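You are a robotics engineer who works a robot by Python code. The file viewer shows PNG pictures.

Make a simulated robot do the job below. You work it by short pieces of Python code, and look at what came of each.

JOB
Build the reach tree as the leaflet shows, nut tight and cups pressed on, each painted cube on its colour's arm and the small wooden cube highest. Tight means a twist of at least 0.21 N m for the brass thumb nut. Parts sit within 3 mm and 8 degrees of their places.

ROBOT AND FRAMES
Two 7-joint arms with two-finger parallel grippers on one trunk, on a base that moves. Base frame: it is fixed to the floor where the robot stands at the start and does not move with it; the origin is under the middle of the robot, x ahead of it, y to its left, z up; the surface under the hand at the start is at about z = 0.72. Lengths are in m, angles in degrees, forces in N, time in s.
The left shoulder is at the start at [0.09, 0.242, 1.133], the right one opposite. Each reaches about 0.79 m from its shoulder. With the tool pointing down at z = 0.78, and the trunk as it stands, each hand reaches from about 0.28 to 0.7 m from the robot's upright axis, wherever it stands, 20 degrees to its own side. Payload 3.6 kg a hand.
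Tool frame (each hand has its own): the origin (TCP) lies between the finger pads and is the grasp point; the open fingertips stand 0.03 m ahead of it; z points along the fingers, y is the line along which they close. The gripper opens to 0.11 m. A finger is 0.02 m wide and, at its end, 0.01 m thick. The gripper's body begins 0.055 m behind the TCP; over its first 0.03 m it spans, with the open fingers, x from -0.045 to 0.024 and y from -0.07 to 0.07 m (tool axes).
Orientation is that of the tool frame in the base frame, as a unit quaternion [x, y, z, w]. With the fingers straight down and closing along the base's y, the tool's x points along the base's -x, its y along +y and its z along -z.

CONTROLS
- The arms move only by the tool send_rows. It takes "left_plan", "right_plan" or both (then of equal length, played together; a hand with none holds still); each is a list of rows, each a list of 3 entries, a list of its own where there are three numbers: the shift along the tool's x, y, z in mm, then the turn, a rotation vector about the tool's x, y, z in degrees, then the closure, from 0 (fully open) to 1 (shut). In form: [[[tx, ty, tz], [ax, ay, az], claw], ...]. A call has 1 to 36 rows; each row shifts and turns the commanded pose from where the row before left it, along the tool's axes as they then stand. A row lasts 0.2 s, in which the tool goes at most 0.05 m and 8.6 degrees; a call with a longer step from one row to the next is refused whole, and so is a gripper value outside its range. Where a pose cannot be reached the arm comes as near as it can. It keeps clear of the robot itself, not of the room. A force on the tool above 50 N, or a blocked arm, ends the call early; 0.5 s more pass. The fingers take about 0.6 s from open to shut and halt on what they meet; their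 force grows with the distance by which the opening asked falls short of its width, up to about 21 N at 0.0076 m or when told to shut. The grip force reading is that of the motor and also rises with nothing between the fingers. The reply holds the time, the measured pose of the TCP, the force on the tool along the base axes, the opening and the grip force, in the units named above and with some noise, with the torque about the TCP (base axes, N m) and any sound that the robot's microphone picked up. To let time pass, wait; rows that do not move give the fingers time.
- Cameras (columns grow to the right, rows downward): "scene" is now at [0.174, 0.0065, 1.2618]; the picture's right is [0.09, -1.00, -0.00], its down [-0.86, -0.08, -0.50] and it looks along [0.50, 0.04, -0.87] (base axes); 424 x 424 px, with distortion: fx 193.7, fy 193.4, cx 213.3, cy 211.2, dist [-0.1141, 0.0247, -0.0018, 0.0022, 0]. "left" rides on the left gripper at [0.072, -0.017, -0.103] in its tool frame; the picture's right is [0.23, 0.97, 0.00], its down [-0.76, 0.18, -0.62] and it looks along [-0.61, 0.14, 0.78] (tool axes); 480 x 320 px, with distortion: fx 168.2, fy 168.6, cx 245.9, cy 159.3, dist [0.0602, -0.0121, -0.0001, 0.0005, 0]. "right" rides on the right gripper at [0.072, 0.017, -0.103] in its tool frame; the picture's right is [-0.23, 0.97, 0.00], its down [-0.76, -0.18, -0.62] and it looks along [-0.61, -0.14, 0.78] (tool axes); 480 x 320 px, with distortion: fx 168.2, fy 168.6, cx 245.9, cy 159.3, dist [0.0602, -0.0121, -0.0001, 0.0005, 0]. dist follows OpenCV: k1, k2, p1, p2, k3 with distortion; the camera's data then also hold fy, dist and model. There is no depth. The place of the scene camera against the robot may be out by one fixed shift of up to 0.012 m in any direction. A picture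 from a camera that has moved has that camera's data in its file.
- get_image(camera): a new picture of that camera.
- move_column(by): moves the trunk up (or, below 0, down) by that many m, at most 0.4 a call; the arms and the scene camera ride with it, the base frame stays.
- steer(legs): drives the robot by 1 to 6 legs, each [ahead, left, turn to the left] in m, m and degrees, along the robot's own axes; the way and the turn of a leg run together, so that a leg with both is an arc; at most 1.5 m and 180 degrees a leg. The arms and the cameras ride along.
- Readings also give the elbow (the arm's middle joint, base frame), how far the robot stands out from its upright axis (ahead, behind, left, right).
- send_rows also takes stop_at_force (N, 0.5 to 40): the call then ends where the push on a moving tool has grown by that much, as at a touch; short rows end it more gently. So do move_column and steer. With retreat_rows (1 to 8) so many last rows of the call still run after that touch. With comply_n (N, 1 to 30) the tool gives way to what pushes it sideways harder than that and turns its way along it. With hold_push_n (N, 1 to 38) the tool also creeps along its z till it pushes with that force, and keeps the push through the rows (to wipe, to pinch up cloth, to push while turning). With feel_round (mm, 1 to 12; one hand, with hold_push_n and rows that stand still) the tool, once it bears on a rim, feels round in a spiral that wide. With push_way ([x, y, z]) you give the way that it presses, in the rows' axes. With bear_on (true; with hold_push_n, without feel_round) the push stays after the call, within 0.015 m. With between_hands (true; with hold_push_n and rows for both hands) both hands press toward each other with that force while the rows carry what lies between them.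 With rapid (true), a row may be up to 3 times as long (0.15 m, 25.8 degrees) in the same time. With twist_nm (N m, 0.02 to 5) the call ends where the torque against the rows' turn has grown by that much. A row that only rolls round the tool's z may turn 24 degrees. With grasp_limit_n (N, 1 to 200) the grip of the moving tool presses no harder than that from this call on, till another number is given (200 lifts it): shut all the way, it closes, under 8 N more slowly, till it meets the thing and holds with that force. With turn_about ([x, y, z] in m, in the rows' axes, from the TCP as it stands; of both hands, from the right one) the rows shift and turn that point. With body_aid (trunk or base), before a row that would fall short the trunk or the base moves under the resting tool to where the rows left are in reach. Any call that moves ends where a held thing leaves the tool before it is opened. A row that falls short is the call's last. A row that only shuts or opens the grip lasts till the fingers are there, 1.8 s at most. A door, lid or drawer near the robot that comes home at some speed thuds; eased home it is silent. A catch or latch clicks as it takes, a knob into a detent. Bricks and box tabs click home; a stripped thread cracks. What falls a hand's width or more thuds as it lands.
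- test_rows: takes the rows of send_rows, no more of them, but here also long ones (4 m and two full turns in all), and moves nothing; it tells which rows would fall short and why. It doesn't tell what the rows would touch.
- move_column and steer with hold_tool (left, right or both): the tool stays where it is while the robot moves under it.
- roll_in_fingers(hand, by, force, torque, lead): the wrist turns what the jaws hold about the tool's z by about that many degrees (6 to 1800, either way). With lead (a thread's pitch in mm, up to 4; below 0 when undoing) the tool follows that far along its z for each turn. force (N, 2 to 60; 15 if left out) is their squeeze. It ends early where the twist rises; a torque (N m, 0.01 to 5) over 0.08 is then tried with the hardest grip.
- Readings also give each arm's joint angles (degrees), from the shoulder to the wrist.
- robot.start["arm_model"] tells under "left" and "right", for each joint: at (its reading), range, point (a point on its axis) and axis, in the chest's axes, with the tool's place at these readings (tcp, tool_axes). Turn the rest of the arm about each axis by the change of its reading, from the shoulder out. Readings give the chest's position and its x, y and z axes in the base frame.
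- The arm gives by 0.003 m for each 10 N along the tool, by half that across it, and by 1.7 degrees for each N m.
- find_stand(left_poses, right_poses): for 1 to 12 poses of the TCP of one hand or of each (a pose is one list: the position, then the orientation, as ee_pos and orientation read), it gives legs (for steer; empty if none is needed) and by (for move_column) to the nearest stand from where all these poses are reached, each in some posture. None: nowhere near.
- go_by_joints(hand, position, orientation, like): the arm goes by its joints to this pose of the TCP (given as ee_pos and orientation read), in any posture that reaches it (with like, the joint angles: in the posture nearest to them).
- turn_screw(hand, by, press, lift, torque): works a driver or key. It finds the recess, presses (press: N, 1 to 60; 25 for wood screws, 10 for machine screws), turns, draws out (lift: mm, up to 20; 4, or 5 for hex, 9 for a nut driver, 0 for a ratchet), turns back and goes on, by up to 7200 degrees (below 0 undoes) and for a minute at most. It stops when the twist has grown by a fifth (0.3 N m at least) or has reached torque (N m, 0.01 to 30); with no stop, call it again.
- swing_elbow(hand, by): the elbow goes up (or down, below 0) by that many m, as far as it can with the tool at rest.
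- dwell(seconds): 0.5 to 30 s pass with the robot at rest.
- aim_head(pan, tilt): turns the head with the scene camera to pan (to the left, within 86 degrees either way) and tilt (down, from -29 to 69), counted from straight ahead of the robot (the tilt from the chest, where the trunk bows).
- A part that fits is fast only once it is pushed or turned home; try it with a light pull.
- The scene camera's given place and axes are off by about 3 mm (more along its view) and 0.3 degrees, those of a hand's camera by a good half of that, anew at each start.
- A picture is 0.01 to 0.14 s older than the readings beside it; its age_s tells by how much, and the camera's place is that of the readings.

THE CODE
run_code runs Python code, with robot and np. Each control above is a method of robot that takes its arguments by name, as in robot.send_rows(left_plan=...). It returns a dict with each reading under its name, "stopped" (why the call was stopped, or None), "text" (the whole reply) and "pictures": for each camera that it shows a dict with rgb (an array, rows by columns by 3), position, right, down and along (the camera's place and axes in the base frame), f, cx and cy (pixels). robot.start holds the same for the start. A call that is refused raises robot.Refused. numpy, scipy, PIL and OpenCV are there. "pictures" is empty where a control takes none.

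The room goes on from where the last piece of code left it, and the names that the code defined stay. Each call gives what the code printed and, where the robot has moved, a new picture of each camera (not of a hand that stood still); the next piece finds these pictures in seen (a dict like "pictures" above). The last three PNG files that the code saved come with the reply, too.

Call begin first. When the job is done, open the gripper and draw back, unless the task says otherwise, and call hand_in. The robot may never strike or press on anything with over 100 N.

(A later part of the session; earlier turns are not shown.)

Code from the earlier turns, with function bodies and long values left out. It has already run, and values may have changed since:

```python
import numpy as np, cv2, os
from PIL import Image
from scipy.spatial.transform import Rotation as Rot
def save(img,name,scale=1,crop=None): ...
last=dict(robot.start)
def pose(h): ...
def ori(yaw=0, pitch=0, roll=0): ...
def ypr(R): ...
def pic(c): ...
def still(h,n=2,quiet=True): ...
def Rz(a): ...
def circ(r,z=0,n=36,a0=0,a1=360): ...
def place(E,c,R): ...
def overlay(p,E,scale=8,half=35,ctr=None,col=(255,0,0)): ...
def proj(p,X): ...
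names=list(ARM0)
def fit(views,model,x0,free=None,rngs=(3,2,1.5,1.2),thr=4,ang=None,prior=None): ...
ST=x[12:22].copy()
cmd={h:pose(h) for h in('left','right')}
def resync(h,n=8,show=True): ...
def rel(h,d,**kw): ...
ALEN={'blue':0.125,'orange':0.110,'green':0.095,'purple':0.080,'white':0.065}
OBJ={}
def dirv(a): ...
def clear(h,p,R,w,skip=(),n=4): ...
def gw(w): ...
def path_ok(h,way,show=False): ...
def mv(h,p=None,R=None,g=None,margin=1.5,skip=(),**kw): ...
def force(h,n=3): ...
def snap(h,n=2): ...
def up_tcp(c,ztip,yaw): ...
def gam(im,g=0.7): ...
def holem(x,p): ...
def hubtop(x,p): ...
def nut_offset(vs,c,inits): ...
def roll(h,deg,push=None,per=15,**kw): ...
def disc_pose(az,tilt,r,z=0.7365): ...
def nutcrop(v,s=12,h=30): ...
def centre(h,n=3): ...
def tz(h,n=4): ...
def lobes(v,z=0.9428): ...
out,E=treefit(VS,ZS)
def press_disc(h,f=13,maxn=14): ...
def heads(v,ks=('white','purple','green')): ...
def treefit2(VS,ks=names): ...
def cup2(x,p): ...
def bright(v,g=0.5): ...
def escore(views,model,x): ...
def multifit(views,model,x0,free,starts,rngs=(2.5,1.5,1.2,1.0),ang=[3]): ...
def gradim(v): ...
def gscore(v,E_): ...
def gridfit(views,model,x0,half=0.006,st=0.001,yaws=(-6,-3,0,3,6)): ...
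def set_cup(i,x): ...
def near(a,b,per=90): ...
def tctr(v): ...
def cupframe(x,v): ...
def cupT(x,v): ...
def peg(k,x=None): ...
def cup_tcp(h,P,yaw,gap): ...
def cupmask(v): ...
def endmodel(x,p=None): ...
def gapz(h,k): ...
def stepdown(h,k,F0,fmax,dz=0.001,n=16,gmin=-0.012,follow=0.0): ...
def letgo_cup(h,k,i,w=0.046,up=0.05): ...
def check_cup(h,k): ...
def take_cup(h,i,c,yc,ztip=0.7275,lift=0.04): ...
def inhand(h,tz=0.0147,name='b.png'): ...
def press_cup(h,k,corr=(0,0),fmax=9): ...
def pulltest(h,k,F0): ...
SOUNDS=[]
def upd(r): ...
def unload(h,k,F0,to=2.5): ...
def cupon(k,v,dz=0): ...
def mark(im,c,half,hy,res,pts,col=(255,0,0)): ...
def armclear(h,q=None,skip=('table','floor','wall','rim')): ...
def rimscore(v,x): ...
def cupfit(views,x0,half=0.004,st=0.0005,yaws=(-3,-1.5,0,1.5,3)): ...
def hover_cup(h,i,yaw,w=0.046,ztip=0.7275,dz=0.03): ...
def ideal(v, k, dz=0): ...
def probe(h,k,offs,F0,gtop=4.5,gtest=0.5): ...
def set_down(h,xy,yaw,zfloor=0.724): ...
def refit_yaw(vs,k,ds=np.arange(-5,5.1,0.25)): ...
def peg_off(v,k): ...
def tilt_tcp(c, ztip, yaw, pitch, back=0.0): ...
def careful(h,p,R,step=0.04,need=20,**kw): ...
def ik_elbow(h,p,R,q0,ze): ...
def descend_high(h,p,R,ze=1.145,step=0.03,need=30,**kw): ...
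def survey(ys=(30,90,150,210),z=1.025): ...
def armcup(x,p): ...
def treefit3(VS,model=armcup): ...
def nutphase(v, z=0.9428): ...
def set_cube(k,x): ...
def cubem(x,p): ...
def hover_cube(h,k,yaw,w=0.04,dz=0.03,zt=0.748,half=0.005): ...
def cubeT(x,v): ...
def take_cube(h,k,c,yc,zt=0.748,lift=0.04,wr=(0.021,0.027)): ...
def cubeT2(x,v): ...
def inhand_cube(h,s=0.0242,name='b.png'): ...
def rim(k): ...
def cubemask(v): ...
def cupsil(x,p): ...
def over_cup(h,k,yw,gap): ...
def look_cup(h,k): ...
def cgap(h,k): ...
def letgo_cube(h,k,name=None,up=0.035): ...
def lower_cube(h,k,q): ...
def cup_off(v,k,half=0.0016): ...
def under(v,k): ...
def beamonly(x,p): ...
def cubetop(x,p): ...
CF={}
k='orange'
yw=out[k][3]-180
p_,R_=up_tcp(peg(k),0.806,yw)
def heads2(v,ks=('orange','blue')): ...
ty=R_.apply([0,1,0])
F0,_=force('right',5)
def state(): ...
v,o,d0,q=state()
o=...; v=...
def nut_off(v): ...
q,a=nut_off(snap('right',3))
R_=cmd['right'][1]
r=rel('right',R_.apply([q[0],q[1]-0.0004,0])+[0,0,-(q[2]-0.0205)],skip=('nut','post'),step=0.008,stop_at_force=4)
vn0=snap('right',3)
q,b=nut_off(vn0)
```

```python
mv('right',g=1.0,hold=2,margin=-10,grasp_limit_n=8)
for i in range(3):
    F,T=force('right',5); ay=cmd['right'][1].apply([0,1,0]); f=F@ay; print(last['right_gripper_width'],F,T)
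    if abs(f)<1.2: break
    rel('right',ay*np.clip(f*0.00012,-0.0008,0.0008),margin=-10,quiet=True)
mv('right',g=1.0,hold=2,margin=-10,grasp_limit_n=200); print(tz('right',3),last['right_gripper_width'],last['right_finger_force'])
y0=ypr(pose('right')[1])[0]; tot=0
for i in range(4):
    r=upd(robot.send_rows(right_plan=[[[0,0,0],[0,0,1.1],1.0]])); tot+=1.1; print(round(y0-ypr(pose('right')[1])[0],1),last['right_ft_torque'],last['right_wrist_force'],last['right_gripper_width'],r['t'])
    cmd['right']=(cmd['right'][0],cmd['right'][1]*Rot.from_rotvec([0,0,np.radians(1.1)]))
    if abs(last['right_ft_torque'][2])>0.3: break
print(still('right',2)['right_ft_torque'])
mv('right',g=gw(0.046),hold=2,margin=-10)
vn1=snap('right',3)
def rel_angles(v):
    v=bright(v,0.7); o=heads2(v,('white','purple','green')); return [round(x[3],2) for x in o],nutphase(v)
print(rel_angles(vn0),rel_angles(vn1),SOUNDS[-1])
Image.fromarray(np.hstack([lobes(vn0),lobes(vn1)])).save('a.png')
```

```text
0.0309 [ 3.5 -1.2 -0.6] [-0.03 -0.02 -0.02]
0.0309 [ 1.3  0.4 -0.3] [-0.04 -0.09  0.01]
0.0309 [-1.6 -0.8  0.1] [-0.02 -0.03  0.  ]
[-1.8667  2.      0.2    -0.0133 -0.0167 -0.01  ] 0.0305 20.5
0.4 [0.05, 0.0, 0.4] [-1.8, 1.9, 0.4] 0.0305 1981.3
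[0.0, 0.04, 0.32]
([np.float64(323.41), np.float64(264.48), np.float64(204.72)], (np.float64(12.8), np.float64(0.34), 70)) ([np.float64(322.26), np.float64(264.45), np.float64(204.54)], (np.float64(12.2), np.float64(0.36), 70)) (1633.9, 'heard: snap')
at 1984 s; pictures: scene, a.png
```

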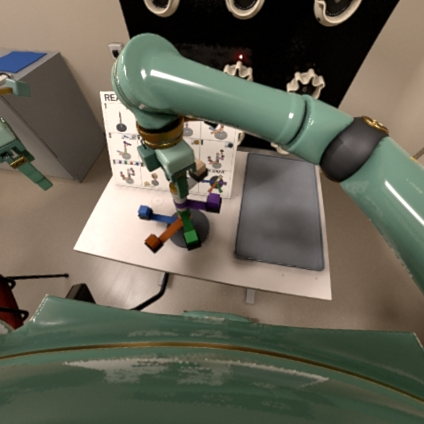

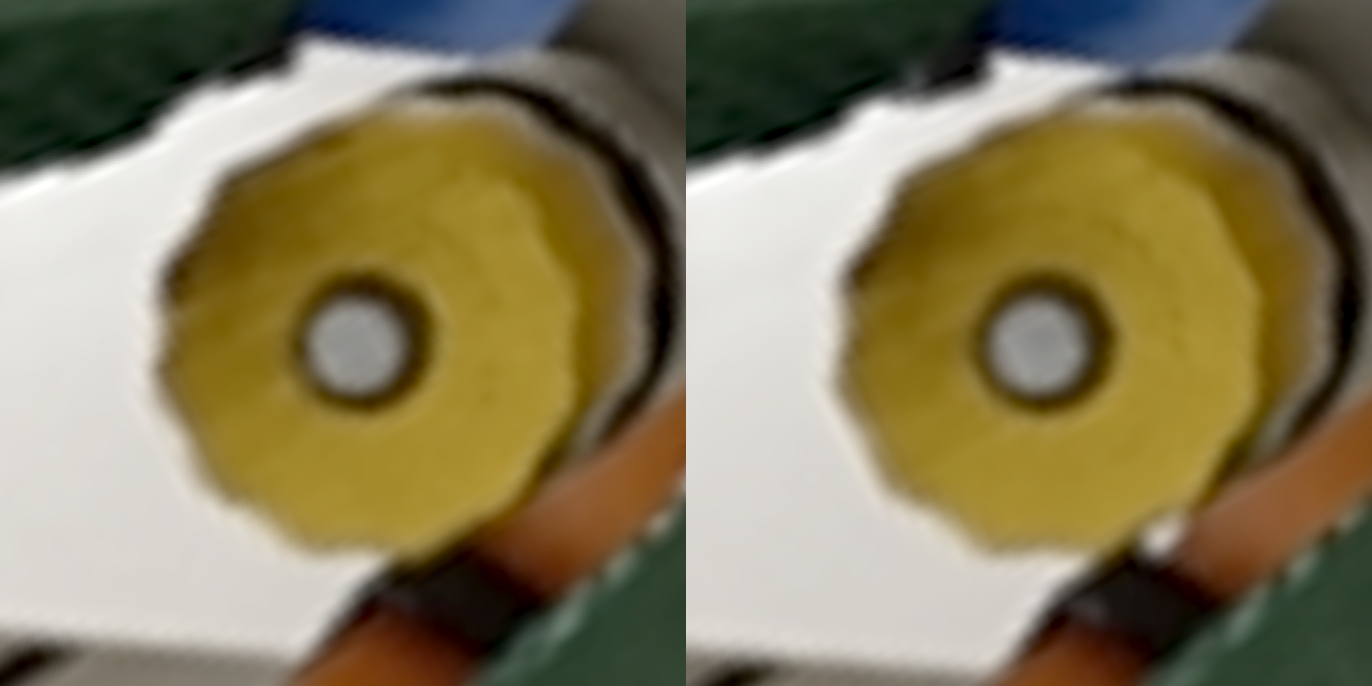

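```python
rel('right',[0,0,0.075],margin=-10,step=0.015); resync('right',1)
VS=survey(ys=(180,120,60,0),z=1.04); treefit3(VS,beamonly)
for k_ in names:
    C=rim(k_); x0=np.r_[C[:2],C[2]+0.0175,out[k_][3],0.0248]
    vs=[v for v in VS if (lambda u:20<u[0]<460 and 22<u[1]<175)(proj(v,x0[:3])[0])]
    x,s=gridfit(vs,cubetop,x0,0.003,0.00075,(-3,0,3)); x,e,g=fit(vs,cubetop,x,[0,1,3],rngs=(1.5,1.2,1),ang=[3]); CF[k_]=x
    d=Rz(out[k_][3]).T@(x[:3]-C); Pn=ST[:2]+dirv(84.55+60*names.index(k_))[:2]*ALEN[k_]
    print(k_,len(vs),'in cup: radial %.1f tangential %.1f yaw %.1f'%(*(d[:2]*1000),x[3]-out[k_][3]),'| from ideal place %.1f mm'%(np.linalg.norm(x[:2]-Pn)*1000),round(e,2))
mv('right',[0.42,-0.12,1.04],ori(80,0)); mv('right',[0.43,-0.13,0.93],ori(92,30)); mv('right',[0.42,-0.10,0.90],ori(95,42))
vS=snap('right',4); print(vS['position'])
Image.fromarray(gam(overlay(vS,np.array([[9,9,9,0,0,1.]]),6,(90,70),ctr=np.r_[ST[:2],0.85]))[::-1,::-1]).save('a.png')
```

```text
resync right 1 [-1.7  1.7 -0.3] [-0.25 -0.26 -0.55]
blue yaw 84.17 off -0.53 = -1.1 mm 0.31 0.51
orange yaw 145.43 off 0.73 = 1.4 mm 0.34 0.43
green yaw 204.08 off -0.62 = -1.0 mm 0.37 0.39
purple yaw 263.98 off -0.72 = -1.0 mm 0.43 0.39
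white yaw 321.75 off -2.95 = -3.3 mm 0.42 0.46
blue 4 in cup: radial 0.5 tangential 1.5 yaw -0.2 | from ideal place 0.8 mm 0.22
orange 3 in cup: radial 0.1 tangential 0.1 yaw -0.7 | from ideal place 1.8 mm 0.26
green 2 in cup: radial 0.5 tangential -1.1 yaw 1.9 | from ideal place 1.9 mm 0.24
purple 2 in cup: radial -1.2 tangential 0.3 yaw 1.7 | from ideal place 1.3 mm 0.24
white 4 in cup: radial 0.1 tangential 0.6 yaw 0.1 | from ideal place 2.4 mm 0.32
[ 0.4122 -0.2237  0.9257]
at 2005 s; pictures: scene, right, a.png
```

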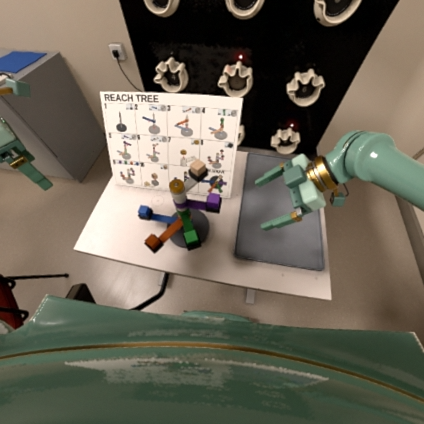

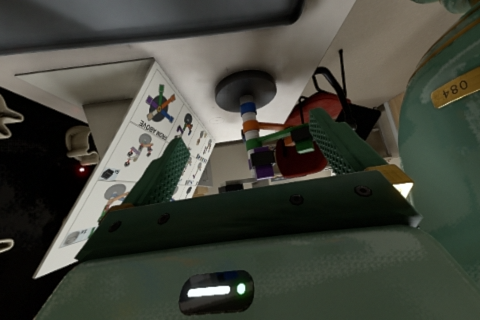

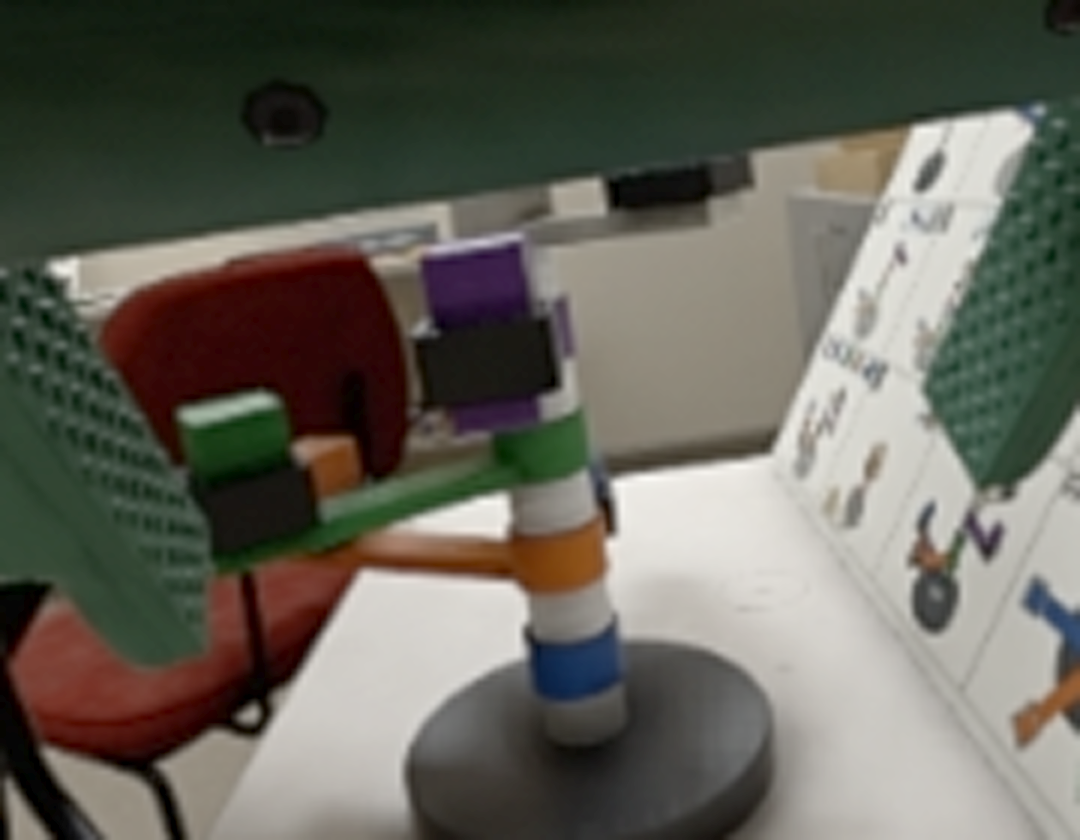

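```python
mv('right',[0.43,-0.20,0.95],ori(90,20)); mv('right',[0.40,-0.40,0.98],ori(85,0))
way=[(np.array([0.40,0.42,0.95]),ori(200,0)),(np.array([0.38,0.41,0.90]),ori(262,10)),(np.array([0.37,0.36,0.83]),ori(268,42))]
print(path_ok('left',way,True),clear('left',*way[-1],0.11,(),3))
for p_,R_ in way: careful('left',p_,R_,0.06)
vS=snap('left',4); print(vS['position'])
Image.fromarray(gam(overlay(vS,np.array([[9,9,9,0,0,1.]]),7,(90,65),ctr=np.array([0.385,0.19,0.80])))[::-1,::-1]).save('a.png')
```

```text
True [(80.2, 'fing', 'table'), (85.4, 'fing', 'cube_blue'), (86.1, 'fing', 'cup0')]
left [0.4014 0.4189 0.9496] [(286, 'leaflet'), (300, 'nut')] [0.1408, 0.5517, 1.1418] [127.2, 85.2, -115.0, 118.3, -122.7, 109.1, 17.7]
left [0.3791 0.4114 0.9003] [(277, 'leaflet'), (295, 'cube_blue')] [0.1193, 0.5554, 1.1268] [116.3, 90.0, -113.0, 118.0, -112.6, 95.2, 80.1]
left [0.3699 0.3581 0.8292] [(237, 'leaflet'), (242, 'cube_blue')] [0.1338, 0.5524, 1.1155] [102.3, 86.8, -121.4, 106.2, -67.7, 66.1, 64.5]
[0.3582 0.481  0.8594]
at 2016 s; pictures: scene, right, left, a.png
```

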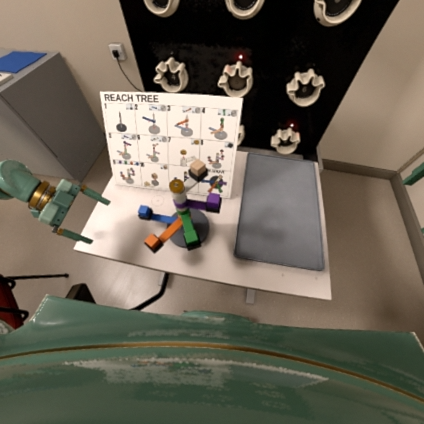

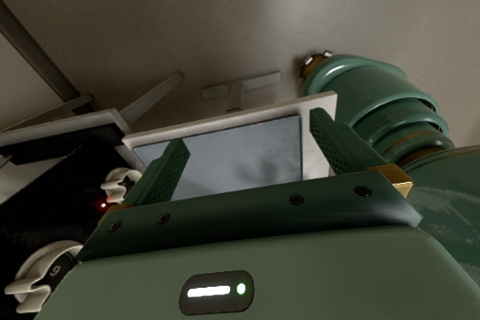

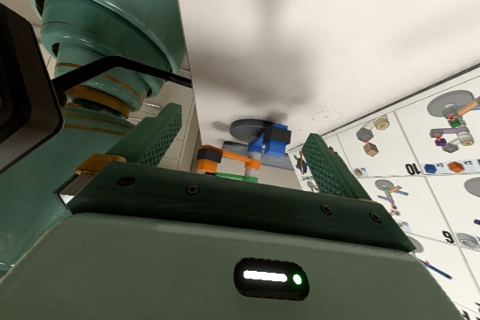

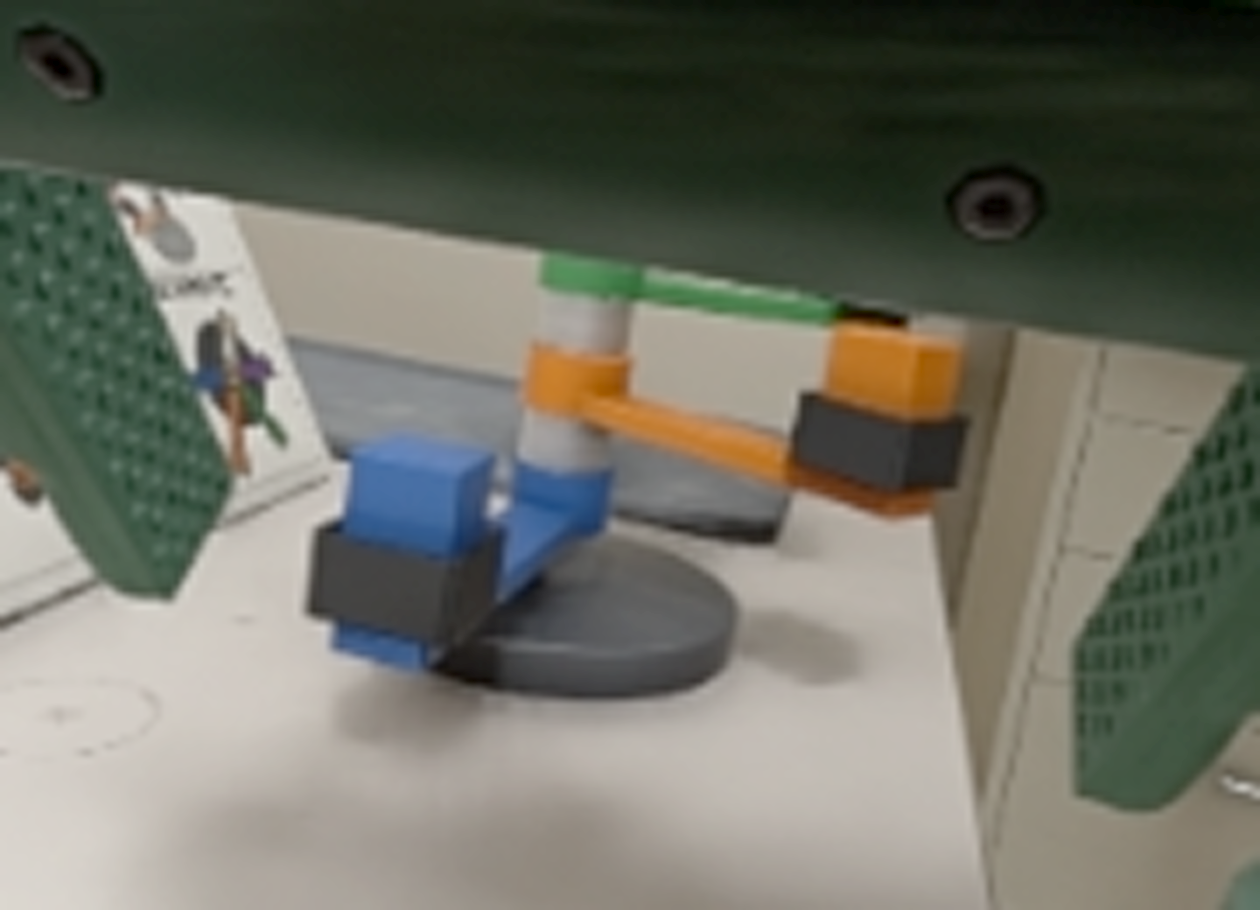

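```python
careful('left',[0.39,0.41,0.91],ori(260,12),0.06); careful('left',[0.40,0.42,1.0],ori(200,0),0.06)
mv('left',g=0.0); mv('right',g=0.0)
r=upd(robot.dwell(seconds=5)); print(r['left_gripper_width'],r['right_gripper_width'],r['left_wrist_force'],r['right_wrist_force'],SOUNDS)
s1=pic('scene'); s0=robot.start['pictures']['scene']
save(gam(s1['rgb'],0.85),'s.png',5,(70,80,340,310))
```

```text
left [0.3894 0.4094 0.91  ] [(273, 'leaflet'), (304, 'cube_blue')] [0.1274, 0.5536, 1.1272] [113.7, 88.6, -108.9, 115.5, -110.1, 96.6, 76.1]
left [0.4011 0.4195 1.0013] [(315, 'cube_orange'), (316, 'leaflet')] [0.1462, 0.5501, 1.1432] [121.8, 85.0, -99.5, 117.3, -125.6, 122.3, 10.1]
0.1102 0.1103 [-0.4, 0.4, 0.0] [-0.3, -0.4, -0.1] [(1358.6, 'heard: snap'), (1460.1, 'heard: snap'), (1535.4, 'heard: snap'), (1633.9, 'heard: snap')]
at 2026 s; pictures: scene, left, s.png
```

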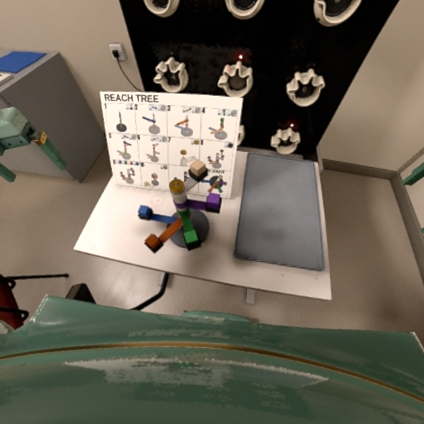

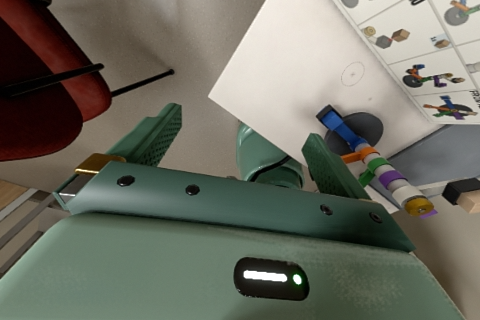

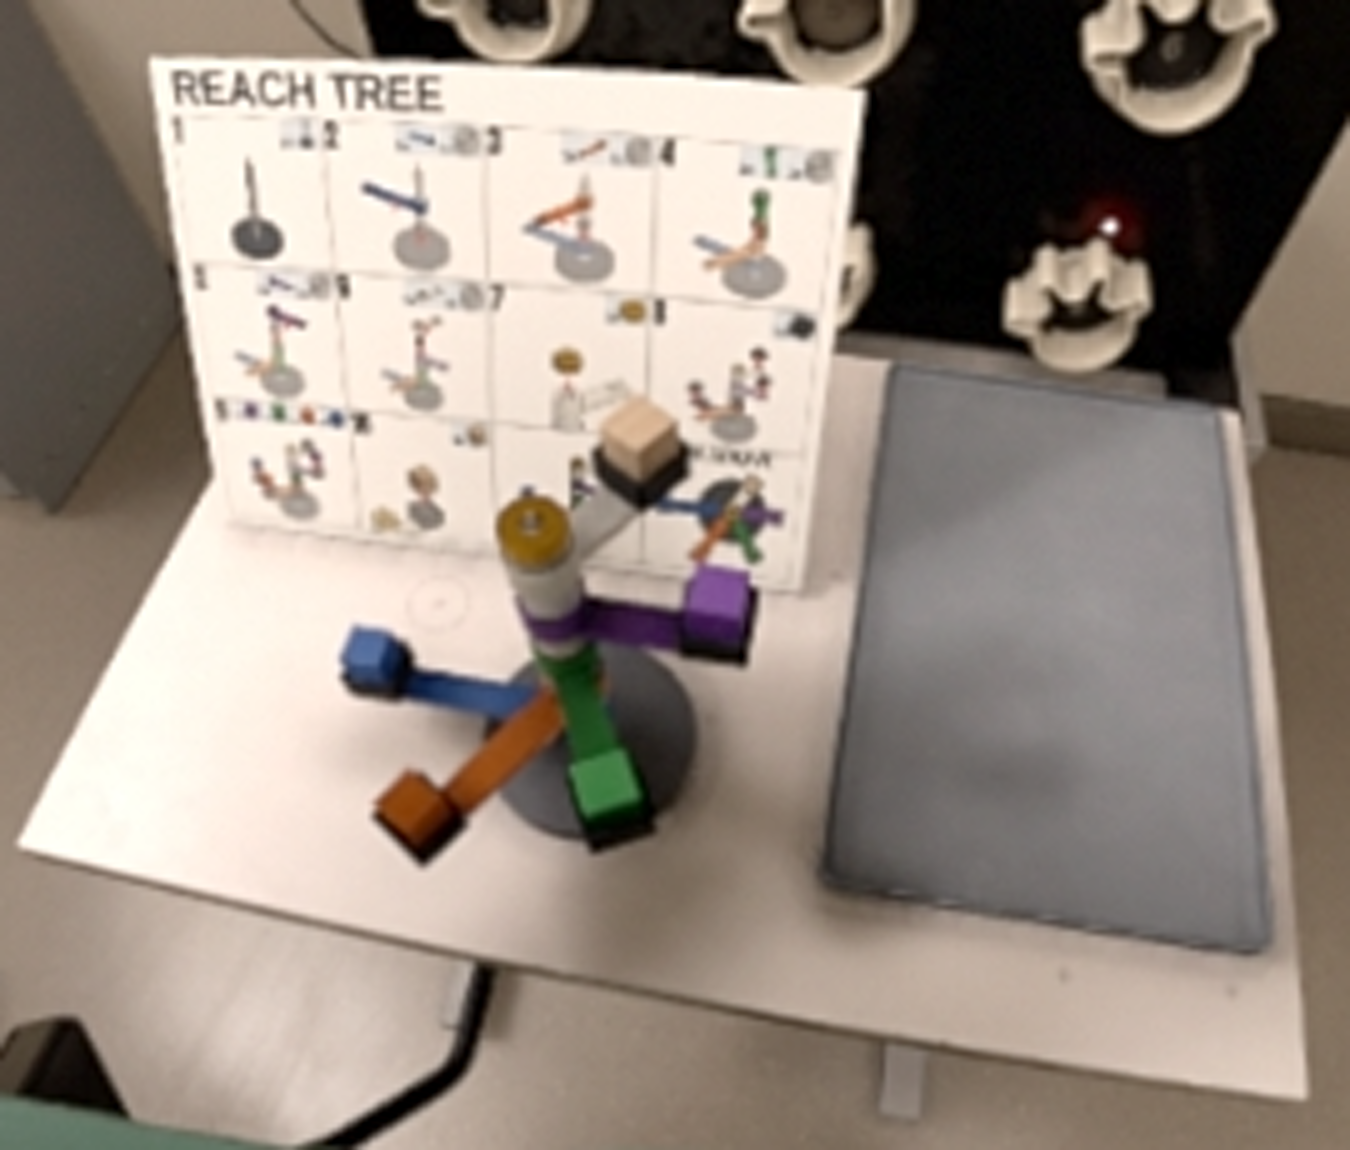

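Request:
hand_in()

```text
Handed in.
```

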